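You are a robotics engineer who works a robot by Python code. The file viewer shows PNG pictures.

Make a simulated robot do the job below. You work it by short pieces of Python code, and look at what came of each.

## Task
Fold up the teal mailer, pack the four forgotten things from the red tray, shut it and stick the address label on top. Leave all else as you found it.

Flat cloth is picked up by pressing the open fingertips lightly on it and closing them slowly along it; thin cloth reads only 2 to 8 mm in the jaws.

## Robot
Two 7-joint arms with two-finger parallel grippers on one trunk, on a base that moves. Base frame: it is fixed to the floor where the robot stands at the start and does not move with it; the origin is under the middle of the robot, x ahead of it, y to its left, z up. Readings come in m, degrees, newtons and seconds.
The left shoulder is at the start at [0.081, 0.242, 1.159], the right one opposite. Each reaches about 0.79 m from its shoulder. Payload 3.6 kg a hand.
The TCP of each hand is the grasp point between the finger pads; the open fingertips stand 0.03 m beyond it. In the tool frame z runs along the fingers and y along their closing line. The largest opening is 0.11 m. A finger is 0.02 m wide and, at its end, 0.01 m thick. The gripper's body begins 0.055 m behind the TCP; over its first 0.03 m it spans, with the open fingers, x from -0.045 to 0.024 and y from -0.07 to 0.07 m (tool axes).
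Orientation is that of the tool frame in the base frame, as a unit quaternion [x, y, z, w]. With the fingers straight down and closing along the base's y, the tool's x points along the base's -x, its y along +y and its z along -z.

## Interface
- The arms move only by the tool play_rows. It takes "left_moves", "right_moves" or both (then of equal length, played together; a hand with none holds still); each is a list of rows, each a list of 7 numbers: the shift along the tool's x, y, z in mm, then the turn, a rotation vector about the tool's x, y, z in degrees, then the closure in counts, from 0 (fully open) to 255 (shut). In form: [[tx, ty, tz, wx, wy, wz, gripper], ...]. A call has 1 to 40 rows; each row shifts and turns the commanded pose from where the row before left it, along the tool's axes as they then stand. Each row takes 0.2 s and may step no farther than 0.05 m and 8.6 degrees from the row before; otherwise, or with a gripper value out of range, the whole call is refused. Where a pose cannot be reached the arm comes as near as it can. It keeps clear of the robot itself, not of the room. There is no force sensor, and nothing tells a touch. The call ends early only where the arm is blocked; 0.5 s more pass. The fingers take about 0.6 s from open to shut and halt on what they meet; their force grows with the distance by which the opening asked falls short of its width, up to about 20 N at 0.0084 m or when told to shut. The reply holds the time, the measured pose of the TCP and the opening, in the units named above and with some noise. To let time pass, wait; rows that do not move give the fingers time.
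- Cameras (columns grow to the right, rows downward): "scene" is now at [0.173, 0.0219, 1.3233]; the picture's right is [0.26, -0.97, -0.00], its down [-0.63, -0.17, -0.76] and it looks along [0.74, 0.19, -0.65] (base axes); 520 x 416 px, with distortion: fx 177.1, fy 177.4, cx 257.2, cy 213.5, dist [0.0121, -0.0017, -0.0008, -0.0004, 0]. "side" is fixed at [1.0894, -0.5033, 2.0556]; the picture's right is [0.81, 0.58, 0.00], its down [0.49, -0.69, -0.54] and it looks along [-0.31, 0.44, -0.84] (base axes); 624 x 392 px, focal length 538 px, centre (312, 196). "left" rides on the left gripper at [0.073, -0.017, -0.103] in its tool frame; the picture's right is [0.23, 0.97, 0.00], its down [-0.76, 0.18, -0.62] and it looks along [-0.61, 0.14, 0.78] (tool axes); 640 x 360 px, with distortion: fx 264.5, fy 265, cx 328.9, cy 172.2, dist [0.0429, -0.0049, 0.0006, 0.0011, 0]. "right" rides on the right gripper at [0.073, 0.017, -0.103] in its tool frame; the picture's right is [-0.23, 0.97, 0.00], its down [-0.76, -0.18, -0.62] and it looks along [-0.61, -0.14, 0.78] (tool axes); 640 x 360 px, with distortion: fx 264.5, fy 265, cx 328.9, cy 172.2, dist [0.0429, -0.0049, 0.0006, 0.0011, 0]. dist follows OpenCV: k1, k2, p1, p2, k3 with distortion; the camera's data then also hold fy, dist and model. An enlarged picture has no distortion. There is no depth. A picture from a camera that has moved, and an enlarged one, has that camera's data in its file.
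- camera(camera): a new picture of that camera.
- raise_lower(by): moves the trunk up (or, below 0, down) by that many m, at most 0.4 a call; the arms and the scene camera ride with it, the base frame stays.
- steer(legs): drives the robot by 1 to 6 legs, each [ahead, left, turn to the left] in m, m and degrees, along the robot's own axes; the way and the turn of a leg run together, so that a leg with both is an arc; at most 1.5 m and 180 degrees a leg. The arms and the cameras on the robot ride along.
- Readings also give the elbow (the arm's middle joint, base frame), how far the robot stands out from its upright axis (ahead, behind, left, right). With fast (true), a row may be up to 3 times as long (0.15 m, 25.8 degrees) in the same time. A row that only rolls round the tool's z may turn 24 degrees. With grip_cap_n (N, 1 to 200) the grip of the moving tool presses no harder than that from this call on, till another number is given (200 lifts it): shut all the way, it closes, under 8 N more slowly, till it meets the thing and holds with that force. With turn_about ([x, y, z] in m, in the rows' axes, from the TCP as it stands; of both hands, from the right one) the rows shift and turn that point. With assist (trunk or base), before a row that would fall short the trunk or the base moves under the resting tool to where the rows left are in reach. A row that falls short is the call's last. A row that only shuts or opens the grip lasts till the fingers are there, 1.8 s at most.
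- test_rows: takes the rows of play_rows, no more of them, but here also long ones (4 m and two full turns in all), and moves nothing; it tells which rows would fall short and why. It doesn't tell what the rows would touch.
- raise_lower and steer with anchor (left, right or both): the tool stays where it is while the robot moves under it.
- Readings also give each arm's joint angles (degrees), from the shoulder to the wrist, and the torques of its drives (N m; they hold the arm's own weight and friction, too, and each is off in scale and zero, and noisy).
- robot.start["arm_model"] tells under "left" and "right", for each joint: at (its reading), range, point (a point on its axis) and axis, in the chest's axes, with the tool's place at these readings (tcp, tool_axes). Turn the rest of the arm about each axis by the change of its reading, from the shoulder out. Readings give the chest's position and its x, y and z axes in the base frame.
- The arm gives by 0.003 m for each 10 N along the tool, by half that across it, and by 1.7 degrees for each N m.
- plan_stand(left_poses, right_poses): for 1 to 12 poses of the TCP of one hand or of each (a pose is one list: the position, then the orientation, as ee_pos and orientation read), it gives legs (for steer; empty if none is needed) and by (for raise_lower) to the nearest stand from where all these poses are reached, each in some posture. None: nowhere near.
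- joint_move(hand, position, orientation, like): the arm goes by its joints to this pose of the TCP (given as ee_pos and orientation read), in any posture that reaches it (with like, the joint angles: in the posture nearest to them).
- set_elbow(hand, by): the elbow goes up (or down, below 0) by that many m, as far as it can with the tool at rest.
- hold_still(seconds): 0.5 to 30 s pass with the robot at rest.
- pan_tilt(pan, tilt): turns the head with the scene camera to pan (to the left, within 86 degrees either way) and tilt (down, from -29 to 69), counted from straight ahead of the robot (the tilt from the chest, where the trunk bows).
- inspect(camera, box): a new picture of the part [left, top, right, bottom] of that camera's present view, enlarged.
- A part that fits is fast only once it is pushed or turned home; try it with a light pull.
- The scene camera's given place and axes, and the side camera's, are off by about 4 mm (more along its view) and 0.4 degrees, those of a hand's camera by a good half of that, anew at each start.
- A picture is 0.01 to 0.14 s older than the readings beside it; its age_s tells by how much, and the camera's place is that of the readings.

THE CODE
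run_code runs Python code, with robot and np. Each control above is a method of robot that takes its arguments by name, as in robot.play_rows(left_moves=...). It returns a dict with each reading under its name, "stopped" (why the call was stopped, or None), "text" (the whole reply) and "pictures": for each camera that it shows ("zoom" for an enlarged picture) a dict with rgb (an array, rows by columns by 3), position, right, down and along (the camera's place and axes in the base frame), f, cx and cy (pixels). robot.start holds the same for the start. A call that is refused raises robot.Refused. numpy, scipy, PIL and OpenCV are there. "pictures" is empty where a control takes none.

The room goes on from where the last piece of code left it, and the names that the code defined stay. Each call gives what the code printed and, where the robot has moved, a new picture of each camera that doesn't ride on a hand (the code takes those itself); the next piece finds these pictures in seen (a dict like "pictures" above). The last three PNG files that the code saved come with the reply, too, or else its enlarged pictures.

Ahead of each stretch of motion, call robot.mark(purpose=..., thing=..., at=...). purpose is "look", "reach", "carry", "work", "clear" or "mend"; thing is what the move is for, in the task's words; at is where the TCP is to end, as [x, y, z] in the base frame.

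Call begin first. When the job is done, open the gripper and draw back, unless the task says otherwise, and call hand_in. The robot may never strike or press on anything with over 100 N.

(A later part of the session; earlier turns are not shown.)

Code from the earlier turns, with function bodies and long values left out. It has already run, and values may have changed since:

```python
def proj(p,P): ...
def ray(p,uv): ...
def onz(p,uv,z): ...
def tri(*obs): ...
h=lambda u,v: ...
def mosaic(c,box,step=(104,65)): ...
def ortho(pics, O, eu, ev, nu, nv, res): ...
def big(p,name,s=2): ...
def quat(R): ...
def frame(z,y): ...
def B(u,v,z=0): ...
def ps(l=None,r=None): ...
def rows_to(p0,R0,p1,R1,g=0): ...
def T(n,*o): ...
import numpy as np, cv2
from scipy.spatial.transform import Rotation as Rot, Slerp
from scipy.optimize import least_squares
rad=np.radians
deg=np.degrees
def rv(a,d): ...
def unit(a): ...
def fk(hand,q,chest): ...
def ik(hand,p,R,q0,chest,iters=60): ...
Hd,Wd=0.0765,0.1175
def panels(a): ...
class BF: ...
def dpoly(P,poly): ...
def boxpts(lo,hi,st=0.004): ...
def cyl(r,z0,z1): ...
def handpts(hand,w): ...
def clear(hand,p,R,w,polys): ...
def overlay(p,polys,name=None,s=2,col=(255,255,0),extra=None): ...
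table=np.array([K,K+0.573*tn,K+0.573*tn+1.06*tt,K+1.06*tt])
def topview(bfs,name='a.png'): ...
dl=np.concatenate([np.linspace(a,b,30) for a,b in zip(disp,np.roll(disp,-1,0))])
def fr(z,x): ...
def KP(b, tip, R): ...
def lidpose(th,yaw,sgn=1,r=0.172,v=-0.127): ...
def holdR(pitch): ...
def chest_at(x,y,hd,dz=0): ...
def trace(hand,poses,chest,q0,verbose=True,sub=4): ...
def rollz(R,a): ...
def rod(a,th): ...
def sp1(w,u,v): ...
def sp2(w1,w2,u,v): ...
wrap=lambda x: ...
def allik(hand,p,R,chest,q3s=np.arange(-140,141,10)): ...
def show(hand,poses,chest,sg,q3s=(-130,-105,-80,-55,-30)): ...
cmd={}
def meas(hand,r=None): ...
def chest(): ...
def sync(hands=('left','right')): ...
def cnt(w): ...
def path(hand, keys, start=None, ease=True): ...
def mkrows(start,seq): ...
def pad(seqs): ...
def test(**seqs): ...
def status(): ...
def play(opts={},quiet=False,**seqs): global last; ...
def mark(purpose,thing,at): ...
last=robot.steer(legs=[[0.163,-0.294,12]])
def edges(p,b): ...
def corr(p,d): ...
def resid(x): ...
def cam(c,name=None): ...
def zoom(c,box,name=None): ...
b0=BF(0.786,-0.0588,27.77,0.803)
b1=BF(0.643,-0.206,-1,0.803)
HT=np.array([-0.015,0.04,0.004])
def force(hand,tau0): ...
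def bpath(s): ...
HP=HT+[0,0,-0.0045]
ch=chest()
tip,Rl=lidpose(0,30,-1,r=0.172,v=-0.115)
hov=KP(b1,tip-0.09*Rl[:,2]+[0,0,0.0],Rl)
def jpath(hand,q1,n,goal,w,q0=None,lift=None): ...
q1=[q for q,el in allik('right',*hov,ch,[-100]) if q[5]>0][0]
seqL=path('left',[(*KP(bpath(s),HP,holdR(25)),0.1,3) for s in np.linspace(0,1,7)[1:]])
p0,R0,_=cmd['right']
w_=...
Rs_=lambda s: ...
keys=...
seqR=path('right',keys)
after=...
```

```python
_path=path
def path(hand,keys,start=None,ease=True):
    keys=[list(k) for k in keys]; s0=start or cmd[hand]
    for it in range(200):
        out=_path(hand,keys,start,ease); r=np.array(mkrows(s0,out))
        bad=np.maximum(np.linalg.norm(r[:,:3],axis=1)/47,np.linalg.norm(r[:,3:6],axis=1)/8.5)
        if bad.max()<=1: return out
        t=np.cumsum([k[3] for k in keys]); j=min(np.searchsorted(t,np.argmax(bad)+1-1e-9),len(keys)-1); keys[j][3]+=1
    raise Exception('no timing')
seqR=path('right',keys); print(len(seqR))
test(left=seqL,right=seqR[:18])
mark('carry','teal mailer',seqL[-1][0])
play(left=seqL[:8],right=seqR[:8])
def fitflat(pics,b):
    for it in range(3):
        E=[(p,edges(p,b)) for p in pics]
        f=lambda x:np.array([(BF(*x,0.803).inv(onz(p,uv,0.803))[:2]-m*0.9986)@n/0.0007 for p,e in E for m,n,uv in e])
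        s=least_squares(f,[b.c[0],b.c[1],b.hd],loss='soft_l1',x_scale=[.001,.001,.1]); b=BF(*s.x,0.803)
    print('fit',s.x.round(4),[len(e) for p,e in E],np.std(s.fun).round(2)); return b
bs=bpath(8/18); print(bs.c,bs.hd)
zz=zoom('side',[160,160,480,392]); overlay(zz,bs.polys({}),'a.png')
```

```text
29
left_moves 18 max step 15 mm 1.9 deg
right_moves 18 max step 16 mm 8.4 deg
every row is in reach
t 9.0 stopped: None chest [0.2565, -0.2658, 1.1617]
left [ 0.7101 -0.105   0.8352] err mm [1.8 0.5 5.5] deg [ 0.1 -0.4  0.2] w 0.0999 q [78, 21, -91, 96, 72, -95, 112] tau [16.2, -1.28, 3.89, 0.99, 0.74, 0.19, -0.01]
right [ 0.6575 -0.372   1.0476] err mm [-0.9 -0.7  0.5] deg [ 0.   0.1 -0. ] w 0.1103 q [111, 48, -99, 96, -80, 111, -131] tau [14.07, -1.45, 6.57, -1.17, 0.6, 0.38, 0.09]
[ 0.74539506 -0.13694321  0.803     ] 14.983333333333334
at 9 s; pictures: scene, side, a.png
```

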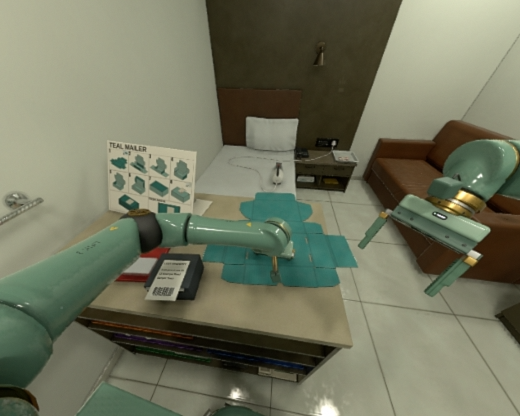

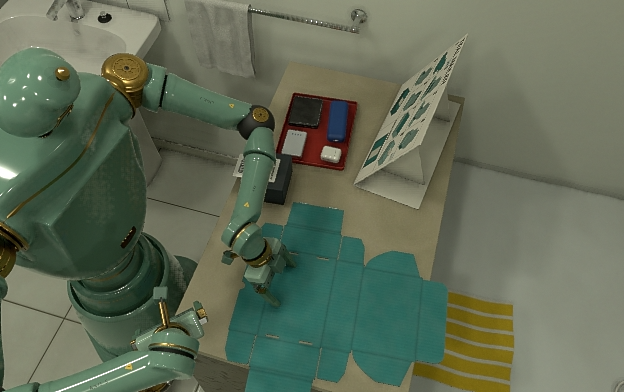

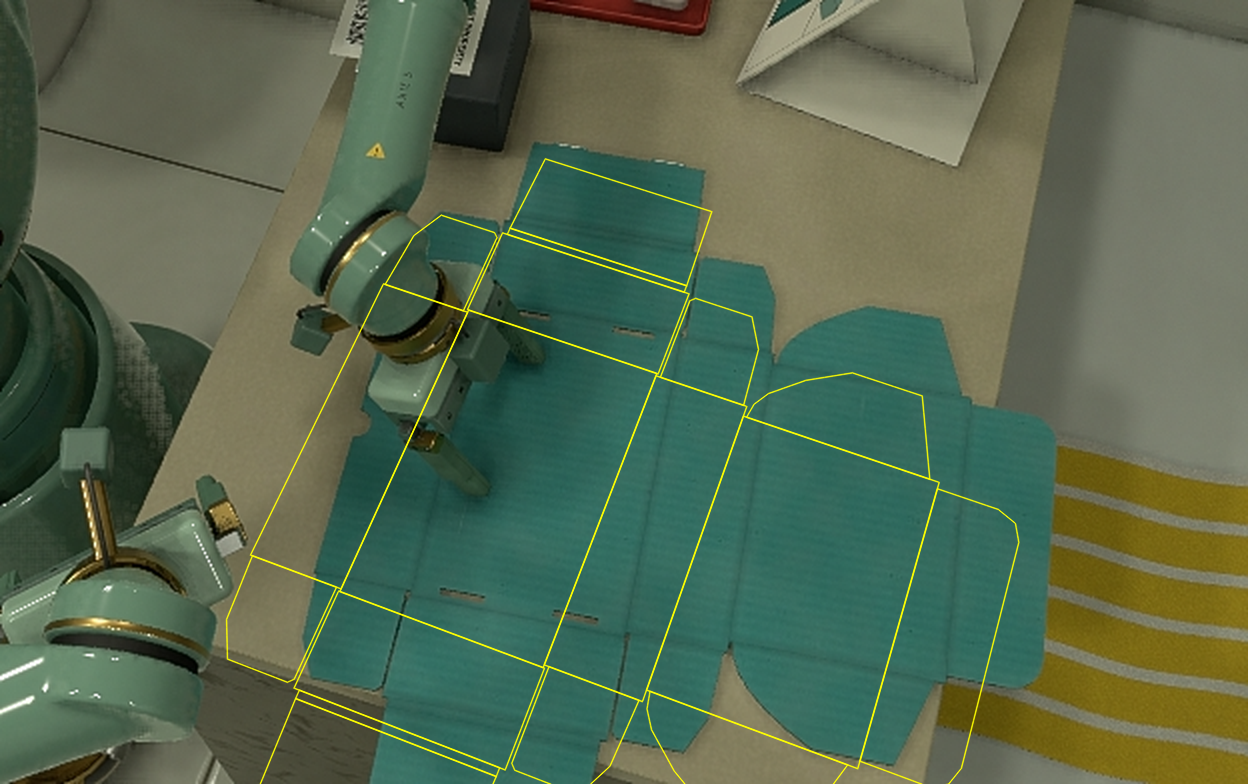

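```python
a1=onz(zz,h(634,332),.803); a2=onz(zz,h(576,617),.803); a3=onz(zz,h(462,595),.803)
e=unit(a1-a2); hd=deg(np.arctan2(-e[0],e[1])); c=(a1+a3)/2; bn=BF(c[0],c[1],hd,0.803)
zz2=zoom('scene',[190,180,370,320]); bn=fitflat([zz,zz2],bn)
p,R=meas('left')
for s in(1,-1): print(s,bn.inv(p+R@[0,s*0.053,0.03]).round(4),'was',HT+[0,s*0.053,0])
print(last['left_orientation'],R[:,1])
zl3=zoom('left',[120,0,520,225]); overlay(zl3,bn.polys({}),'a.png'); overlay(zz2,bn.polys({}),'b.png')
```

```text
fit [ 0.7649 -0.1045 24.3033] [90, 91] 0.58
1 [-0.029   0.0724  0.0051] was [-0.015  0.093  0.004]
-1 [-0.0458 -0.0323  0.0051] was [-0.015 -0.013  0.004]
[-0.129, 0.967, 0.029, 0.218] [-2.62105100e-01  9.65039321e-01 -1.57984991e-04]
at 9 s; pictures: a.png, b.png
```

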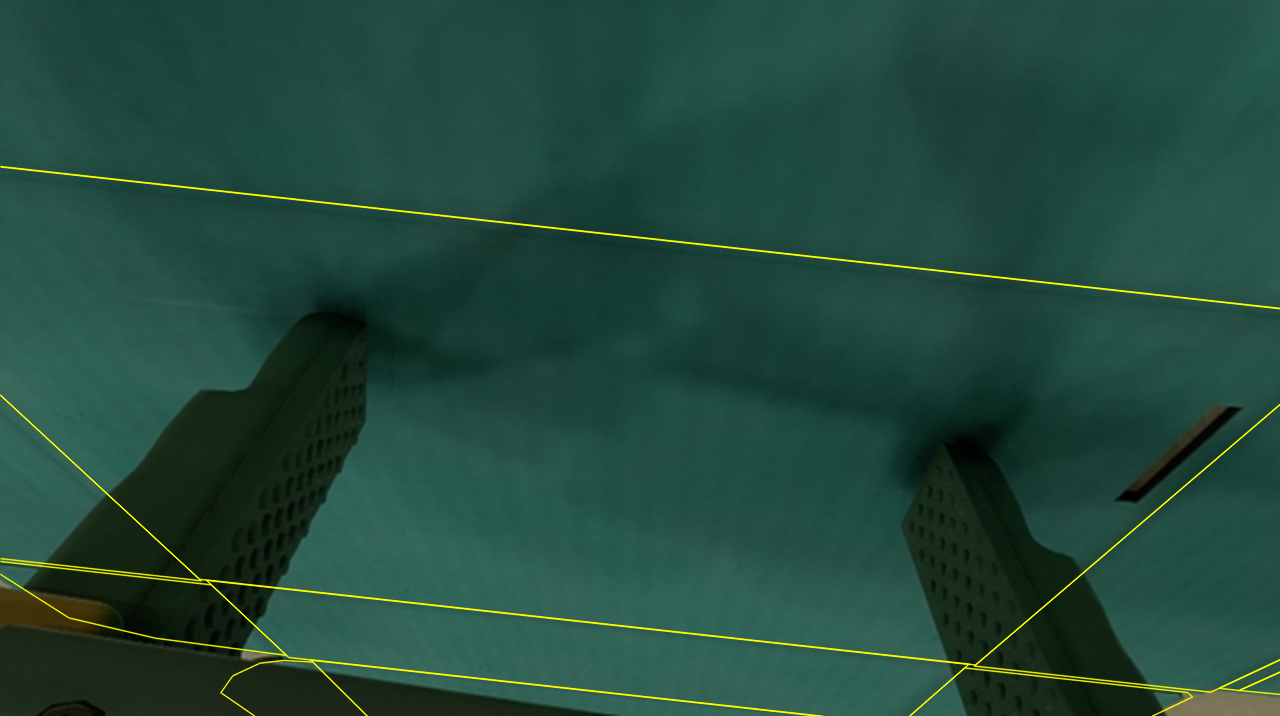

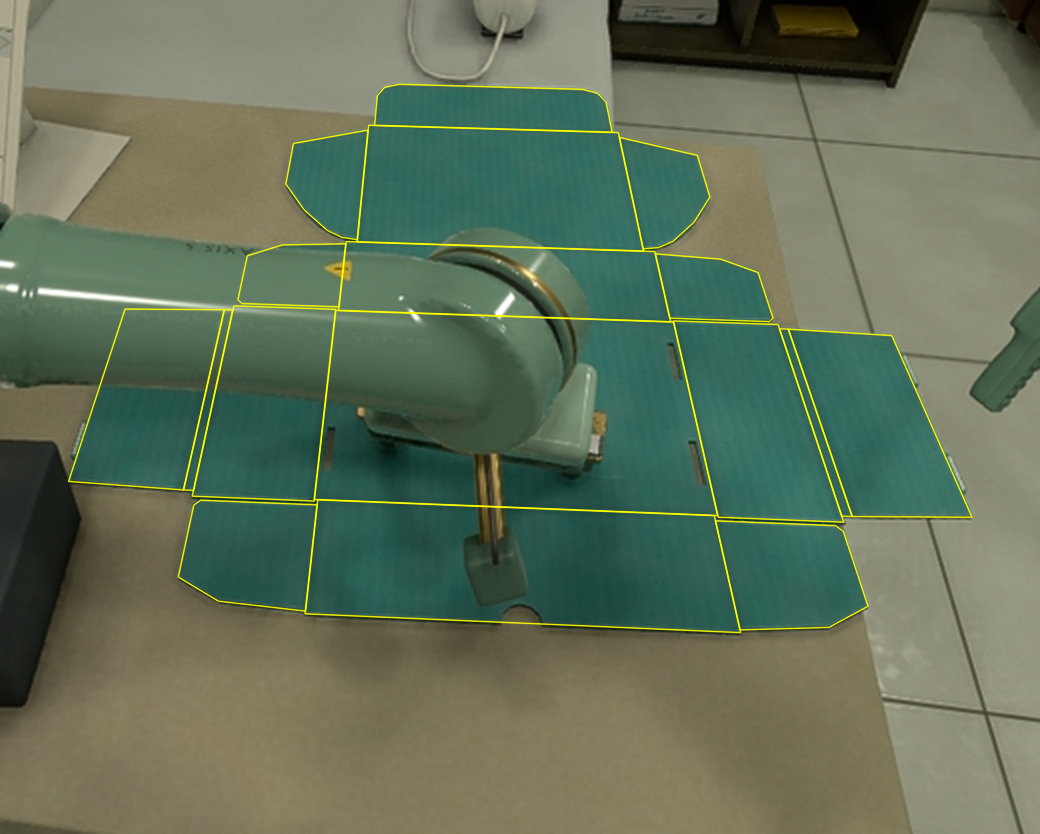

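```python
Rg=fr([1,1,0],[1,0,0]); GT=np.array([-0.033,-0.226,-0.001])
g0=KP(bn,GT,Rg); ga=KP(bn,GT-0.075*Rg[:,2],Rg)
p0,R0,_=cmd['right']; w_=Rot.from_matrix(g0[1]@R0.T).as_rotvec(); print(unit(w_),deg(np.linalg.norm(w_)))
Rs_=lambda s:Rot.from_rotvec(w_*s).as_matrix()@R0
keys=[(np.array([0.715,-0.45,0.97]),Rs_(0.5),0.08,9),(np.array([0.775,-0.455,0.835]),Rs_(0.92),0.04,7),(*ga,0.04,3),(*g0,0.04,4)]
seqR=path('right',keys)
for p,R,w in seqR[::3]+seqR[-1:]: print(p.round(3),R[:,2].round(2),R[:,0].round(2),clear('right',p,R,w,{**bn.polys({}),'t':table}))
def bpath2(s): return BF(bn.c[0]+(b1.c[0]-bn.c[0])*(0.4*s+0.6*s*s),bn.c[1]+(b1.c[1]-bn.c[1])*(1.4*s-0.4*s*s),bn.hd+(b1.hd-bn.hd)*s,0.803)
print([round(min(dpoly(dl,v).min() for v in bpath2(s).polys({}).values())*1e3) for s in np.linspace(0,1,11)])
drag=path('right',[(*KP(bpath2(s),GT,Rg),0,3) for s in np.linspace(0,1,6)[1:]],start=(*g0,0))
for p,R,w in drag[::3]: print(clear('right',p,R,w,{'t':table}))
test(right=seqR+drag)
```

```text
[ 0.05660841  0.73985062 -0.67038538] 149.75732210180166
[ 0.661 -0.377  1.045] [-0.57  0.32 -0.76] [-0.67  0.36  0.65] fing eFR:214 t:216 F:218 | body eFR:263 IR:266 t:267
[ 0.673 -0.401  1.031] [-0.64  0.45 -0.62] [-0.43  0.46  0.78] fing eFR:198 t:199 F:211 | body IR:242 eFR:246 brR:249
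[ 0.69  -0.429  1.008] [-0.65  0.64 -0.41] [-0.05  0.5   0.86] fing eFR:176 t:178 IR:189 | body IR:200 eFR:223 brR:225
[ 0.709 -0.448  0.98 ] [-0.54  0.82 -0.21] [0.35 0.44 0.83] fing eFR:158 IR:161 t:161 | body IR:171 eFR:209 brR:213
[ 0.728 -0.452  0.946] [-0.35  0.94 -0.06] [0.66 0.29 0.69] fing IR:129 eFR:136 t:141 | body IR:151 eFR:194 t:200
[ 0.749 -0.454  0.897] [-0.09  1.    0.03] [0.88 0.07 0.46] fing IR:88 eFR:113 t:119 | body IR:135 eFR:183 t:186
[ 0.769 -0.455  0.848] [0.15 0.99 0.04] [ 0.96 -0.16  0.22] fing IR:58 eFR:107 t:111 | body IR:138 t:169 eFR:174
[ 0.785 -0.437  0.808] [0.33 0.94 0.01] [ 0.94 -0.33  0.03] fing IR:39 brR:94 eFR:97 | body IR:121 t:142 eFR:145
[ 0.806 -0.383  0.802] [0.35 0.94 0.  ] [ 0.94 -0.35  0.  ] fing IR:19 brR:50 SR:56 | body IR:63 eFR:92 t:96
[ 0.817 -0.352  0.802] [0.35 0.94 0.  ] [ 0.94 -0.35  0.  ] fing IR:19 brR:30 t:33 | body IR:31 eFR:67 t:71
[22, 23, 23, 23, 23, 23, 23, 22, 22, 23, 23]
fing t:33 | body t:74
fing t:51 | body t:85
fing t:61 | body t:87
fing t:64 | body t:82
fing t:60 | body t:83
right_moves 42 max step 23 mm 8.2 deg
every row is in reach
at 9 s; pictures: scene, side
```

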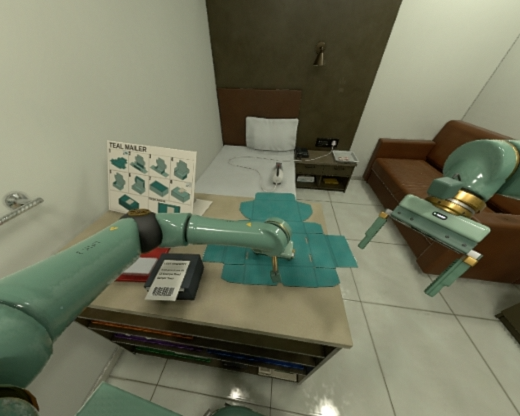

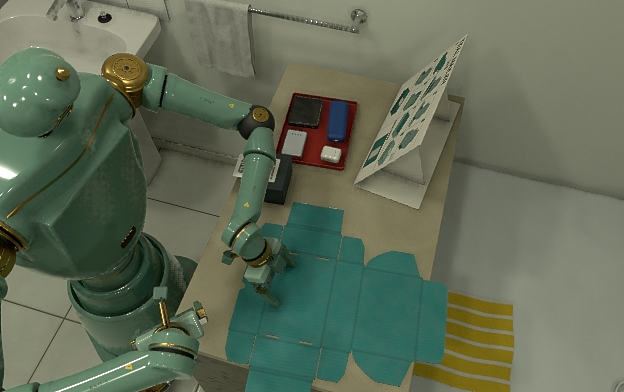

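```python
mark('reach','teal mailer',g0[0]); play(right=seqR)
pr=cam('right'); overlay(pr,bn.polys({}),'a.png')
```

```text
t 15.0 stopped: None chest [0.2565, -0.266, 1.1614]
left [ 0.7092 -0.1051  0.8345] err mm [0.9 0.4 4.8] deg [ 0.1 -0.4  0.1] w 0.0999 q [78, 22, -91, 96, 73, -96, 112] tau [16.64, -1.21, 4.24, 0.76, 0.32, 0.15, 0.09]
right [ 0.8173 -0.3514  0.804 ] err mm [0.1 0.7 2. ] deg [-0.  -0.1  0.1] w 0.04 q [63, 40, -98, 58, 19, 60, -74] tau [15.16, 2.63, 4.72, 0.85, 0.39, 0.74, 0.05]
at 15 s; pictures: scene, side, a.png
```

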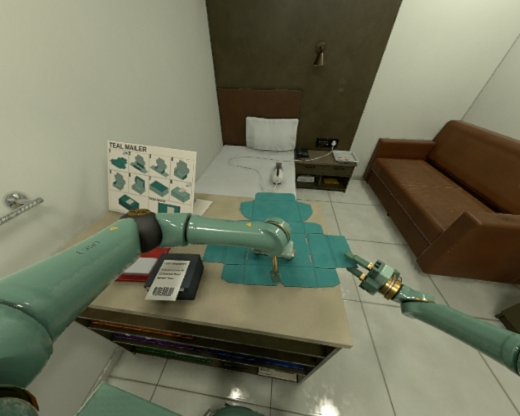

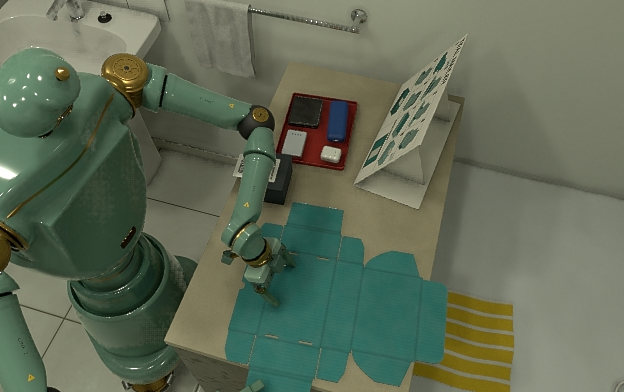

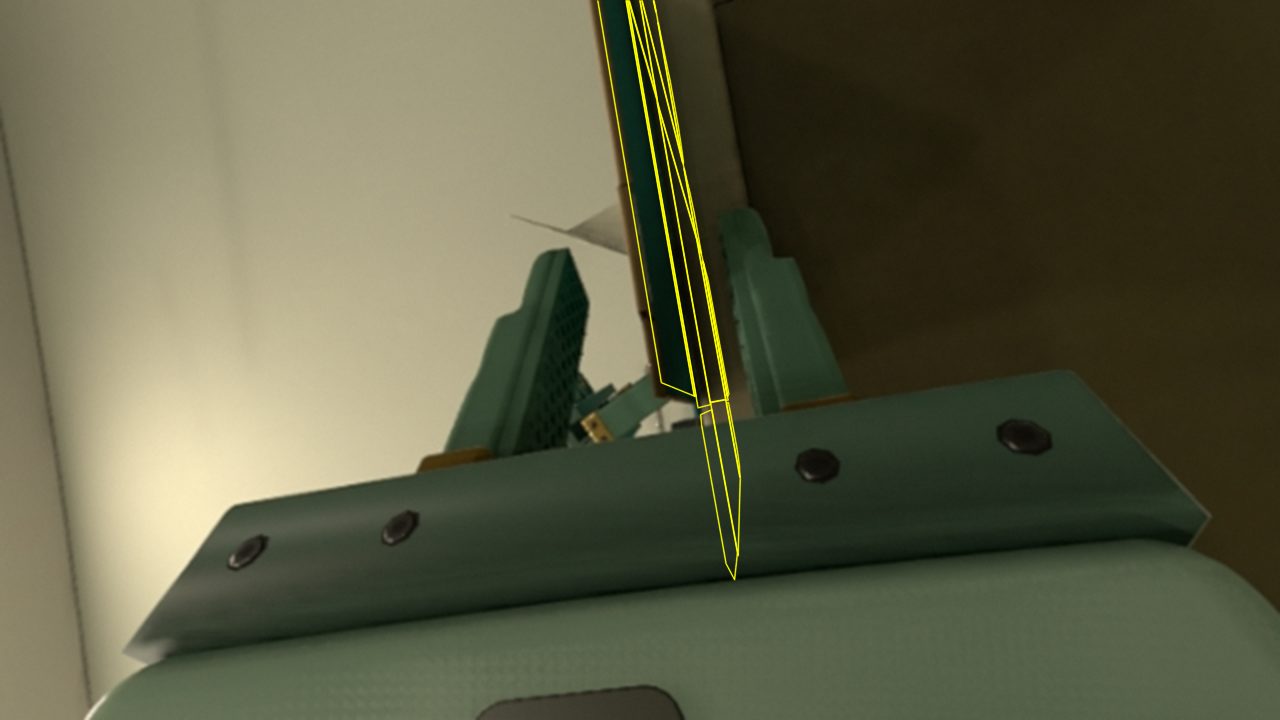

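```python
mark('carry','teal mailer',drag[-1][0])
pl,Rl_,wl=cmd['left']
play(right=[(*g0,0)]*3,left=path('left',[(pl+[0,0,0.014],Rl_,wl,3)]),quiet=True)
print(last['right_gripper_width'])
seqL=path('left',[(*KP(bpath2(s),HT+[-0.02*(1-s),-0.02*(1-s),0.012 if s<1 else 0.007],holdR(25)),0.1,n) for s,n in((0.4,6),(0.8,6),(1,3))])
play(right=drag,left=seqL)
zz=zoom('side',[140,180,440,392]); zz2=zoom('scene',[200,200,420,380]); b2=fitflat([zz,zz2],b1)
overlay(zz,{**b2.polys({}),'t':table},'a.png'); overlay(zz2,{**b2.polys({}),'t':table},'b.png')
```

```text
0.0024
t 19.3 stopped: None chest [0.2558, -0.2666, 1.1607]
left [ 0.617  -0.165   0.8422] err mm [1.  0.5 1. ] deg [-0.1 -0.3  0. ] w 0.1 q [77, 22, -95, 116, 72, -102, 116] tau [18.41, -1.31, 5.17, 1.07, -0.47, -0.16, 0.06]
right [ 0.5835 -0.4519  0.8032] err mm [-1.   0.3  1.2] deg [ 0.   0.3 -0.2] w 0.0024 q [18, 69, -81, 112, 54, 65, -140] tau [5.0, 7.13, 2.4, 3.54, -0.67, 0.6, 0.15]
fit [ 0.642  -0.2073 -1.2451] [53, 102] 0.81
at 19 s; pictures: scene, side, a.png, b.png
```

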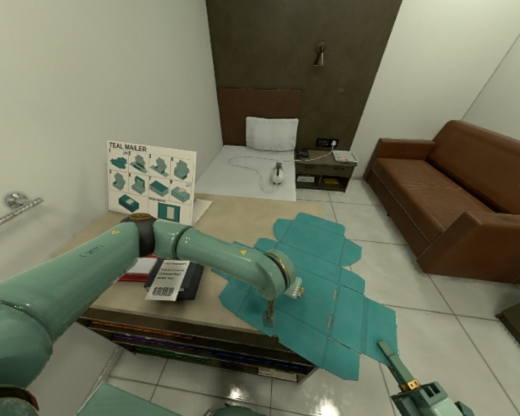

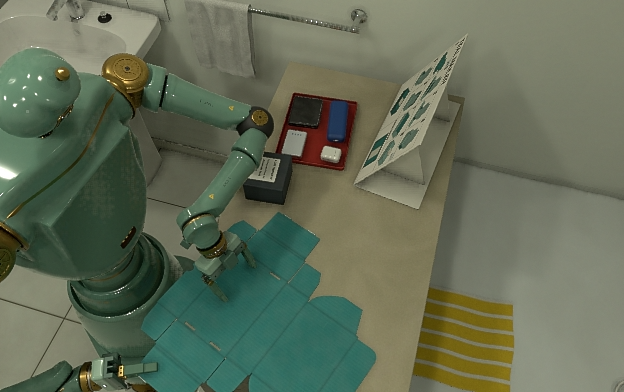

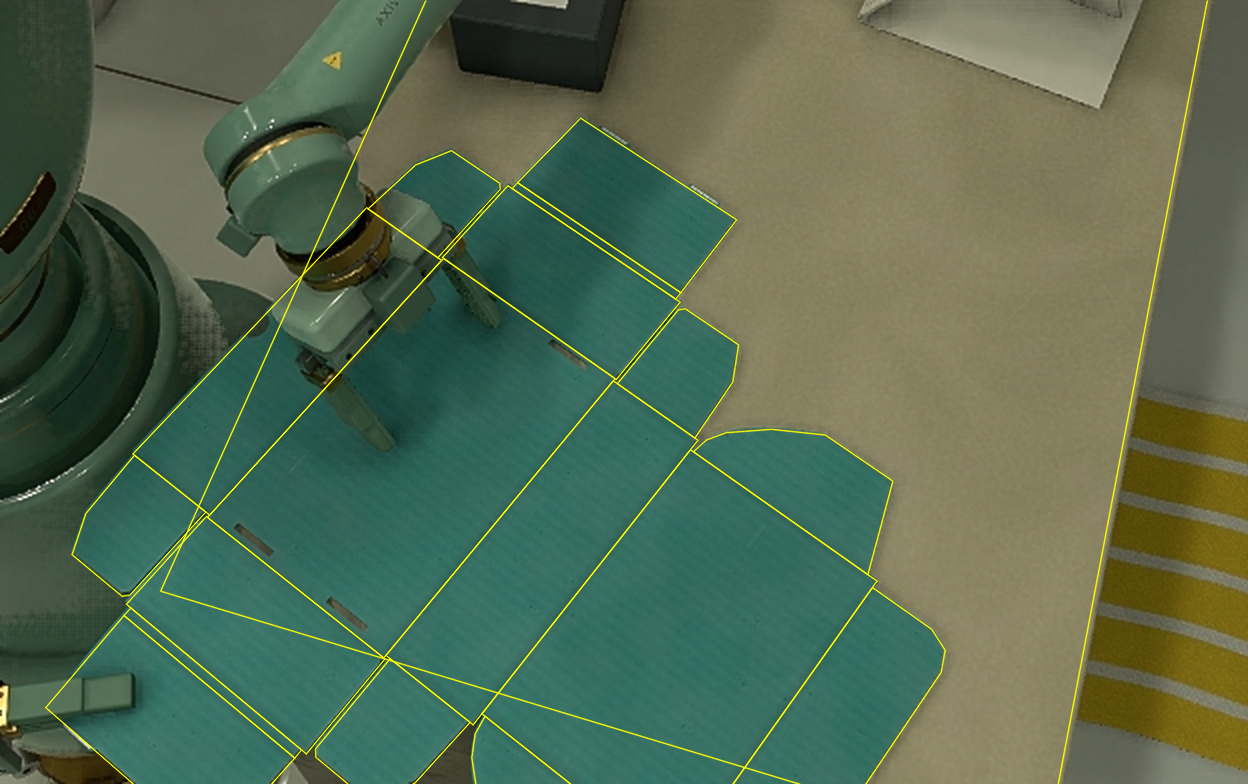

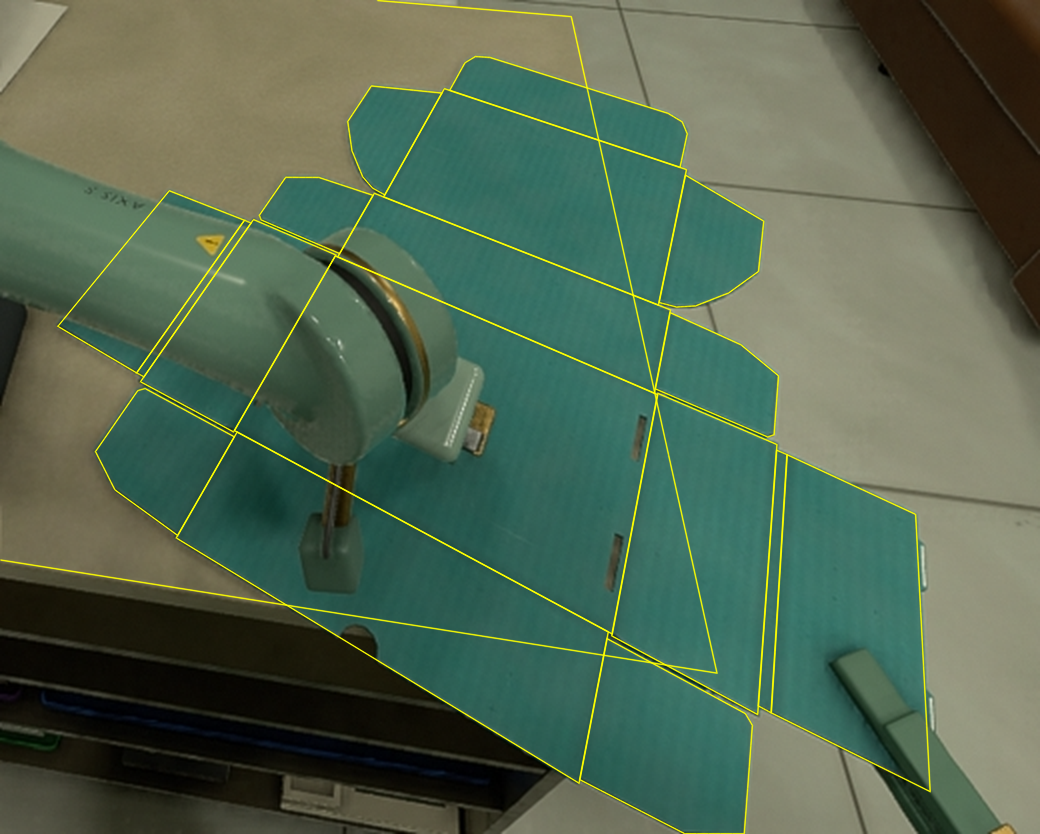

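```python
def lidpose(th,yaw,sgn=-1,r=0.172,v=-0.113,lag=0):
    z=np.array([np.sin(rad(yaw)),np.cos(rad(yaw)),0]); R=fr(z,[-sgn,0,0]); H=rv([0,-1,0],th)
    return np.array([Hd,v,0])+H@np.array([r,0,-0.001]),rv([0,-1,0],th-lag)@R
Ry=lambda y:lidpose(0,y)[1]
seqL=path('left',[(*KP(b2,HP+[0,0.005,0.0005],holdR(25)),0.1,3)])
keys=[(*cmd['right'][:2],0.0,2),(*cmd['right'][:2],0.036,2),(*KP(b2,(-0.015,-0.255,-0.001),Ry(42)),0.036,2),(*KP(b2,(0.16,-0.245,-0.001),Ry(33)),0.036,5),(*KP(b2,(0.228,-0.19,-0.001),Ry(30)),0.036,3),(*KP(b2,*lidpose(0,30)),0.028,3),(*KP(b2,*lidpose(0,30)),0.009,1)]
seqR=path('right',keys)
for p,R,w in seqR: print(b2.inv(p+0.03*R[:,2]).round(3),round(w,3),clear('right',p,R,w,{**b2.polys({}),'t':table}))
lift=path('right',[(*KP(b2,*lidpose(t,30-35*t/115)),0.009,2) for t in np.linspace(0,115,9)[1:]],start=seqR[-1])
for t in (30,60,90,115):
    p,R=KP(b2,*lidpose(t,30-35*t/115)); print(t,clear('right',p,R,0.009,{**b2.polys({'B':t}),'t':table}),'   L',clear('left',*seqL[-1],{k:v for k,v in b2.polys({'B':t}).items() if k!='base'}))
test(right=seqR+lift)
```

```text
[-0.031 -0.225 -0.001] 0.0 fing IR:1 brR:22 SR:28 | body IR:29 eFR:66 brR:76
[-0.031 -0.225 -0.001] 0.0 fing IR:1 brR:22 SR:28 | body IR:29 eFR:66 brR:76
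[-0.031 -0.225 -0.001] 0.018 fing IR:8 brR:24 SR:29 | body IR:29 eFR:66 brR:76
[-0.031 -0.225 -0.001] 0.036 fing IR:17 brR:28 SR:33 | body IR:29 eFR:66 brR:76
[-0.026 -0.24  -0.001] 0.036 fing IR:17 brR:41 SR:47 | body IR:36 eFR:83 brR:87
[-0.015 -0.255 -0.001] 0.036 fing IR:17 brR:55 SR:61 | body IR:40 brR:98 eFR:101
[ 0.006 -0.254 -0.001] 0.036 fing IR:17 brR:55 SR:60 | body IR:27 brR:95 SR:100
[ 0.042 -0.252 -0.001] 0.036 fing IR:17 brR:53 SR:59 | body IR:26 brR:95 SR:101
[ 0.084 -0.25  -0.001] 0.036 fing IR:17 brR:51 SR:57 | body IR:27 brR:96 SR:102
[ 0.126 -0.247 -0.001] 0.036 fing IR:31 eBR:57 brR:66 | body IR:27 brR:96 SR:102
[ 0.16  -0.245 -0.001] 0.036 fing IR:57 eBR:59 SR:91 | body IR:27 brR:96 SR:102
[ 0.187 -0.234 -0.001] 0.036 fing eBR:67 dR:72 IR:75 | body IR:38 brR:93 eBR:96
[ 0.212 -0.213 -0.001] 0.036 fing dR:44 eBR:76 IR:92 | body IR:50 eBR:76 brR:88
[ 0.228 -0.19  -0.001] 0.036 fing dR:23 eBR:79 lid:80 | body IR:54 eBR:56 brR:86
[ 0.238 -0.161 -0.001] 0.036 fing dR:17 lid:51 eBR:73 | body eBR:37 IR:45 dR:66
[ 0.246 -0.128 -0.001] 0.028 fing dR:13 lid:21 tuck:55 | body eBR:26 dR:34 IR:35
[ 0.248 -0.113 -0.001] 0.028 fing dR:13 lid:13 tuck:45 | body dR:19 eBR:21 IR:30
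[ 0.248 -0.113 -0.001] 0.009 fing dR:3 lid:4 tuck:43 | body dR:19 eBR:21 IR:30
30 fing dR:4 lid:4 tuck:42 | body dR:20 eBR:37 IR:63    L fing SL:12 F:46 eFL:49 | body F:67 SL:67 eFL:67
60 fing dR:3 lid:5 tuck:41 | body dR:23 eBR:51 lid:80    L fing SL:12 F:46 eFL:49 | body F:67 SL:67 eFL:67
90 fing dR:4 lid:6 tuck:40 | body dR:28 eBR:66 lid:89    L fing SL:12 F:46 eFL:49 | body F:67 SL:67 eFL:67
115 fing dR:3 lid:6 tuck:40 | body dR:28 eBR:79 lid:88    L fing SL:12 F:46 eFL:49 | body tuck:35 lid:35 dL:56
right_moves 36 max step 43 mm 7.9 deg
every row is in reach
at 19 s; pictures: scene, side
```

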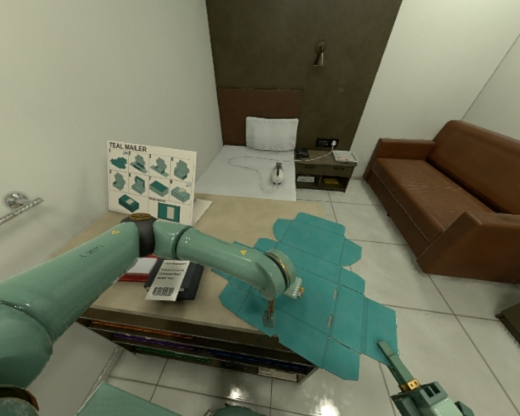

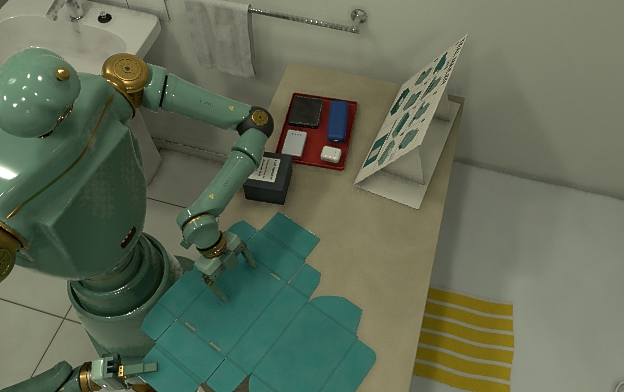

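```python
mark('reach','teal mailer',seqR[-1][0]); play(left=seqL,right=seqR,quiet=True)
n1=len(lift)//2
mark('work','teal mailer',lift[-1][0]); play(right=lift[:n1])
zz=zoom('side',[140,180,440,392]); zz2=zoom('scene',[200,160,420,380])
overlay(zz,b2.polys({'B':57.5}),'a.png'); overlay(zz2,b2.polys({'B':57.5}),'b.png')
```

```text
t 25.9 stopped: None chest [0.2553, -0.2653, 1.162]
left [ 0.6153 -0.1628  0.8354] err mm [-0.  -1.1  5.2] deg [-0.1 -0.4 -0.5] w 0.0995 q [76, 22, -95, 116, 70, -101, 114] tau [14.87, 1.47, 3.82, -0.1, 0.02, -0.36, 0.38]
right [ 0.8038 -0.3549  0.9418] err mm [-1.4 -1.8 -0.2] deg [-0.2  0.  -0.3] w 0.0096 q [65, 50, -82, 73, -1, 65, -114] tau [15.79, 2.53, 6.72, 1.53, 0.58, 1.17, 0.17]
at 26 s; pictures: scene, side, a.png, b.png
```

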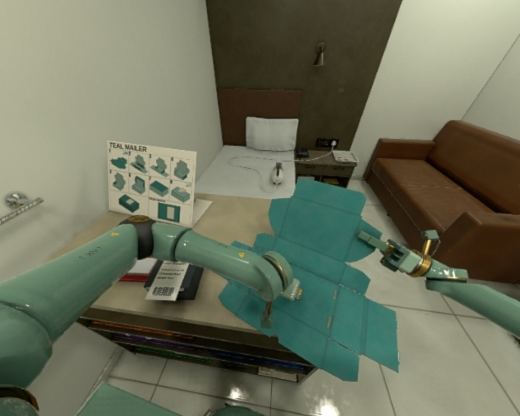

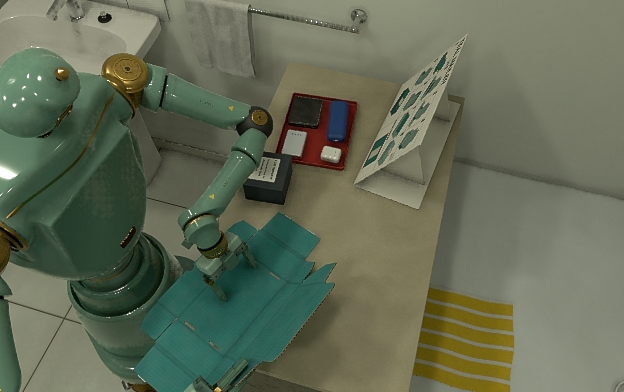

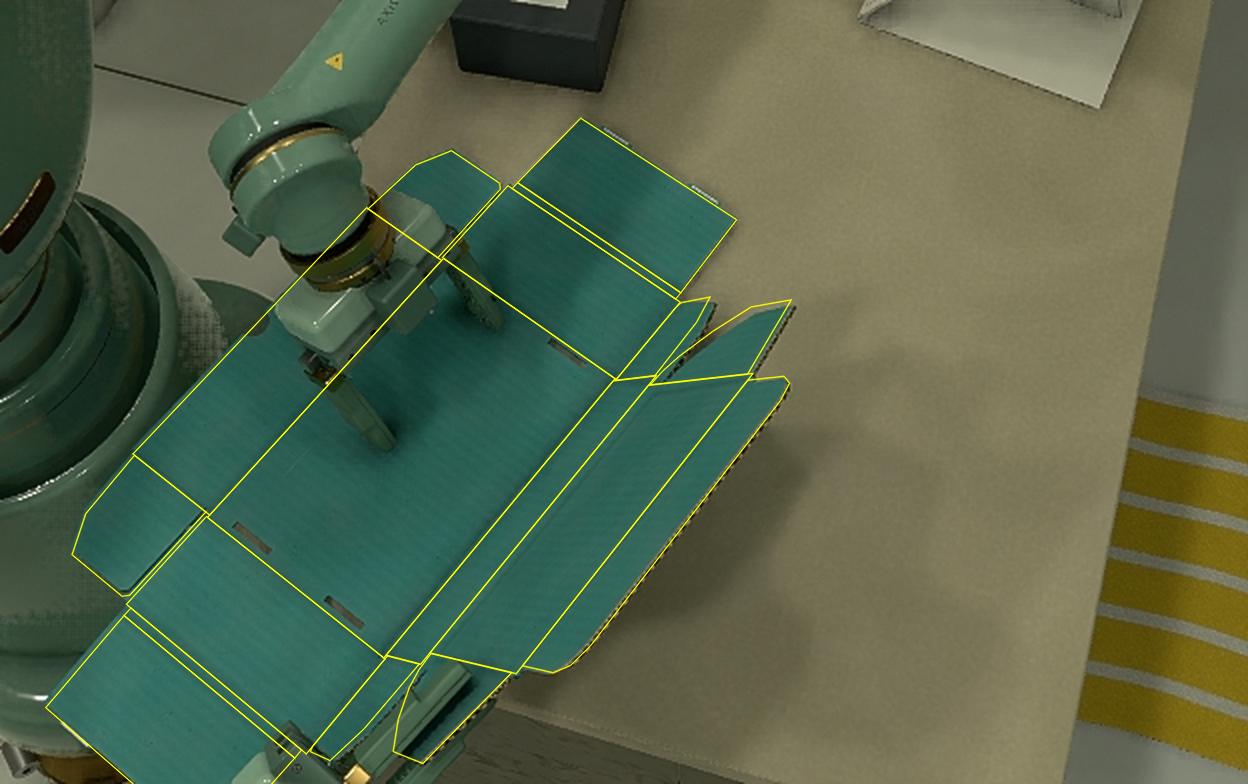

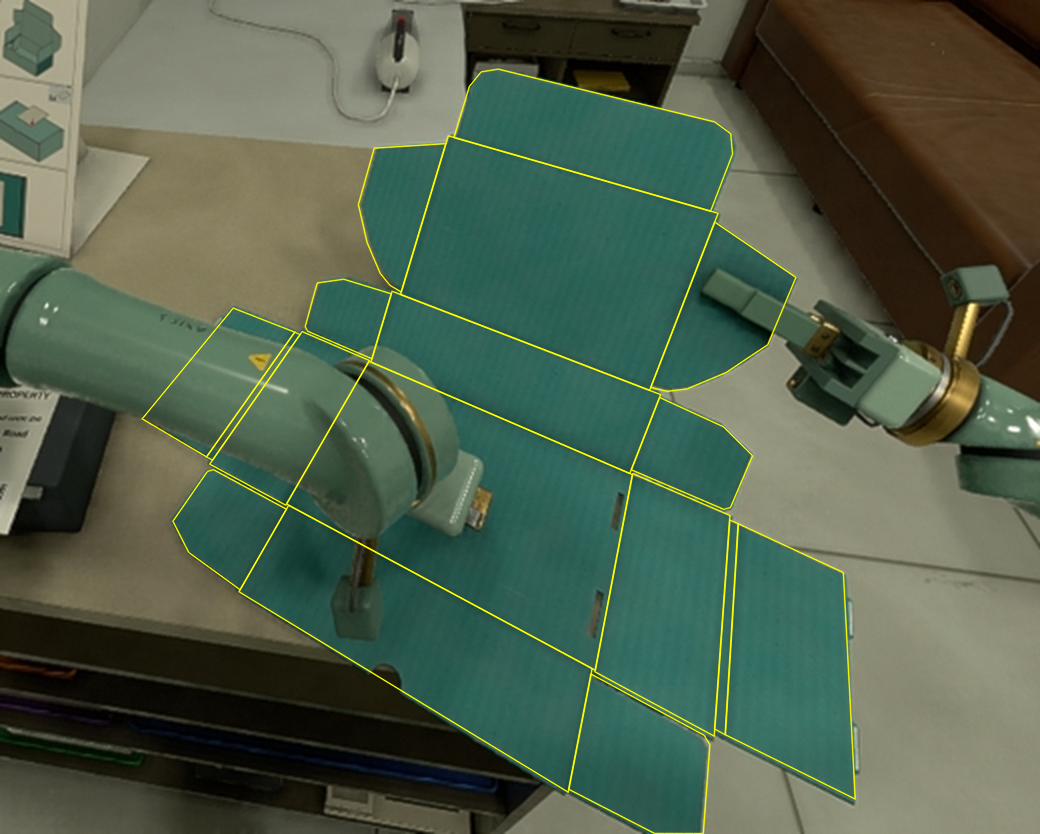

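```python
LP=lambda t,**k:KP(b2,*lidpose(t,30-35*t/115,**k))
seq=path('right',[(*LP(t),0.009,2) for t in (70,83,96,108)]+[(*LP(108),0.009,1),(*LP(101),0.06,2),(*LP(94),0.11,2)])
test(right=seq); play(right=seq)
def fitang(b,a,keys,obs,show=True):
    # obs: (picture, panel, vertex index, pixel)
    def f(x):
        aa={**a,**dict(zip(keys,x))}; P=b.polys(aa); return np.concatenate([proj(p,P[n][i])[0]-uv for p,n,i,uv in obs])
    s=least_squares(f,[a.get(k,0.) for k in keys]); 
    if show: print(dict(zip(keys,s.x.round(1))),s.fun.round(1))
    return {**a,**dict(zip(keys,s.x))}
zz=zoom('side',[140,180,440,392]); zz2=zoom('scene',[200,120,420,340])
overlay(zz,b2.polys({'B':90}),'a.png'); overlay(zz2,b2.polys({'B':90}),'b.png')
```

```text
right_moves 13 max step 23 mm 7.9 deg
every row is in reach
t 28.9 stopped: None chest [0.2545, -0.2674, 1.1632]
left [ 0.6147 -0.1621  0.8343] err mm [-0.6 -0.4  4.1] deg [-0.1 -0.4 -0.4] w 0.0995 q [76, 22, -95, 116, 69, -100, 114] tau [14.45, 0.57, 3.9, -0.29, -0.11, -0.18, 0.23]
right [ 0.7044 -0.3516  0.9767] err mm [-0.1  0.1  2.8] deg [-0.   0.1 -0. ] w 0.1098 q [63, 65, -79, 102, -9, 48, -136] tau [11.05, 3.21, 6.83, 2.25, 0.41, 0.77, 0.07]
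at 29 s; pictures: scene, side, a.png, b.png
```

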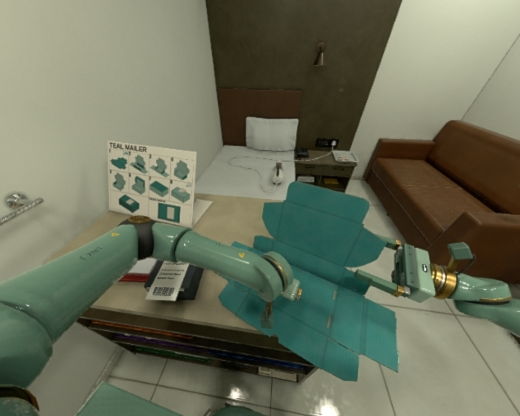

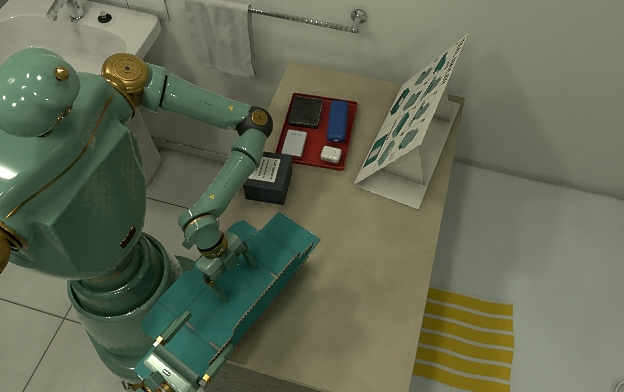

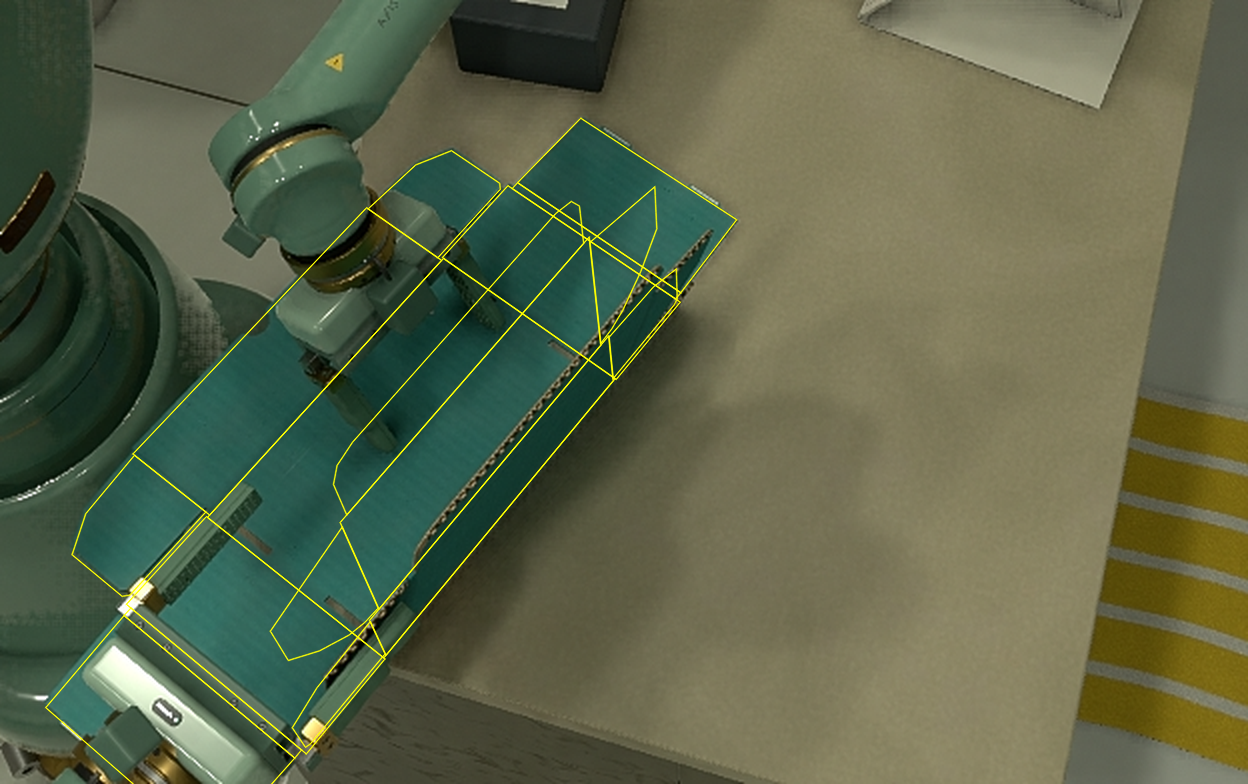

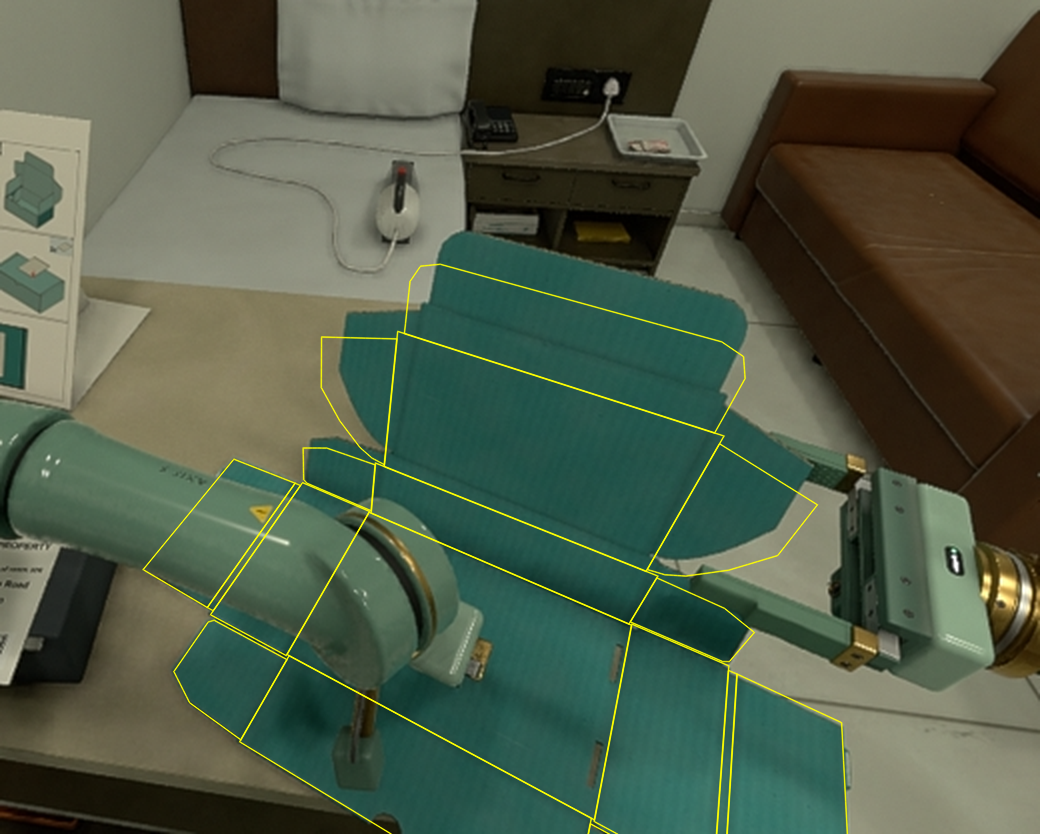

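```python
pr=cam('right'); overlay(pr,b2.polys({'B':78}),'a.png')
z1=zoom('side',[195,330,275,380]); big(z1,'b.png')
a_=fitang(b2,{'B':78,'lid':0},['B','lid'],[(zz2,'lid',2,h(422,305)),(zz2,'lid',3,h(727,396)),(zz2,'dR',5,h(812,465)),(zz2,'dL',5,h(346,313)),(zz2,'eBL',3,h(311,438)),(zz,'dL',5,h(708,230))])
```

```text
{'B': np.float64(70.9), 'lid': np.float64(10.3)} [-0.7 -0.4 -0.8  0.  -0.  -0.8 -0.4  0.5  0.5 -0.   1.  -1.4]
at 29 s; pictures: a.png, b.png
```

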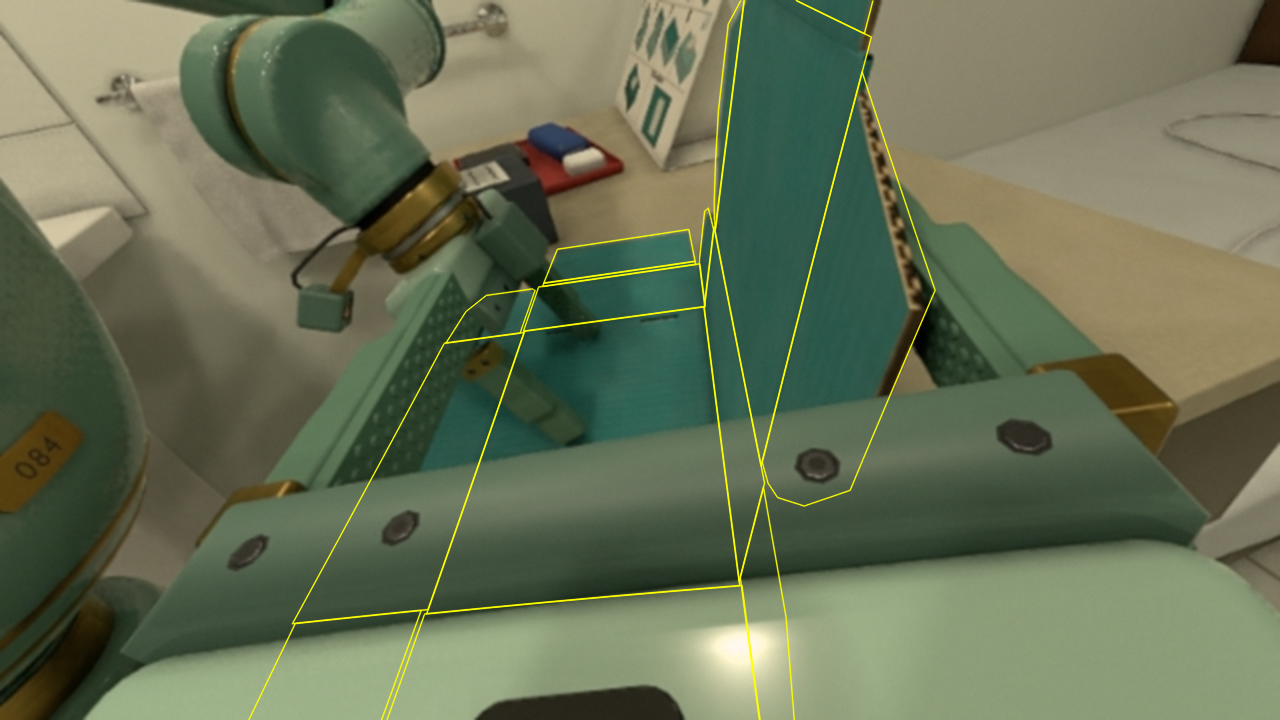

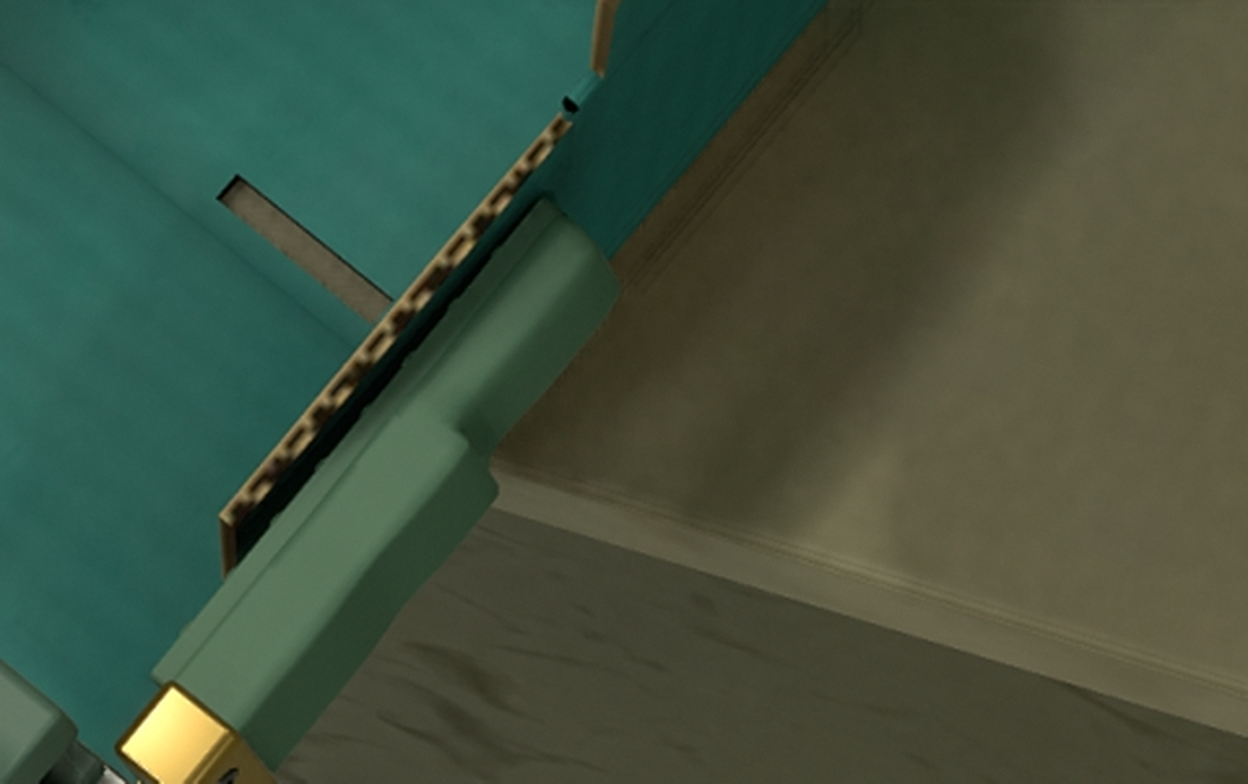

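```python
seq=path('right',[(*LP(76),0.11,4)])
mark('work','teal mailer',seq[-1][0]); play(right=seq)
zz=zoom('side',[140,180,440,392]); zz2=zoom('scene',[200,120,420,340]); pr=cam('right')
overlay(zz,b2.polys({'B':60}),'a.png'); overlay(zz2,b2.polys({'B':60}),'b.png'); overlay(pr,b2.polys({'B':60}),'c.png')
```

```text
t 30.2 stopped: None chest [0.2546, -0.2673, 1.1632]
left [ 0.6147 -0.1621  0.8343] err mm [-0.6 -0.4  4.1] deg [-0.1 -0.4 -0.4] w 0.0995 q [76, 22, -95, 116, 69, -100, 114] tau [14.82, 0.83, 3.66, 0.15, -0.09, -0.19, 0.16]
right [ 0.7577 -0.3529  0.9676] err mm [ 0.6 -0.3  1.4] deg [0.2 0.2 0.3] w 0.1097 q [65, 57, -80, 87, -7, 59, -124] tau [13.3, 3.48, 6.9, 2.15, 0.72, 0.71, 0.16]
at 30 s; pictures: scene, side, a.png, b.png, c.png
```

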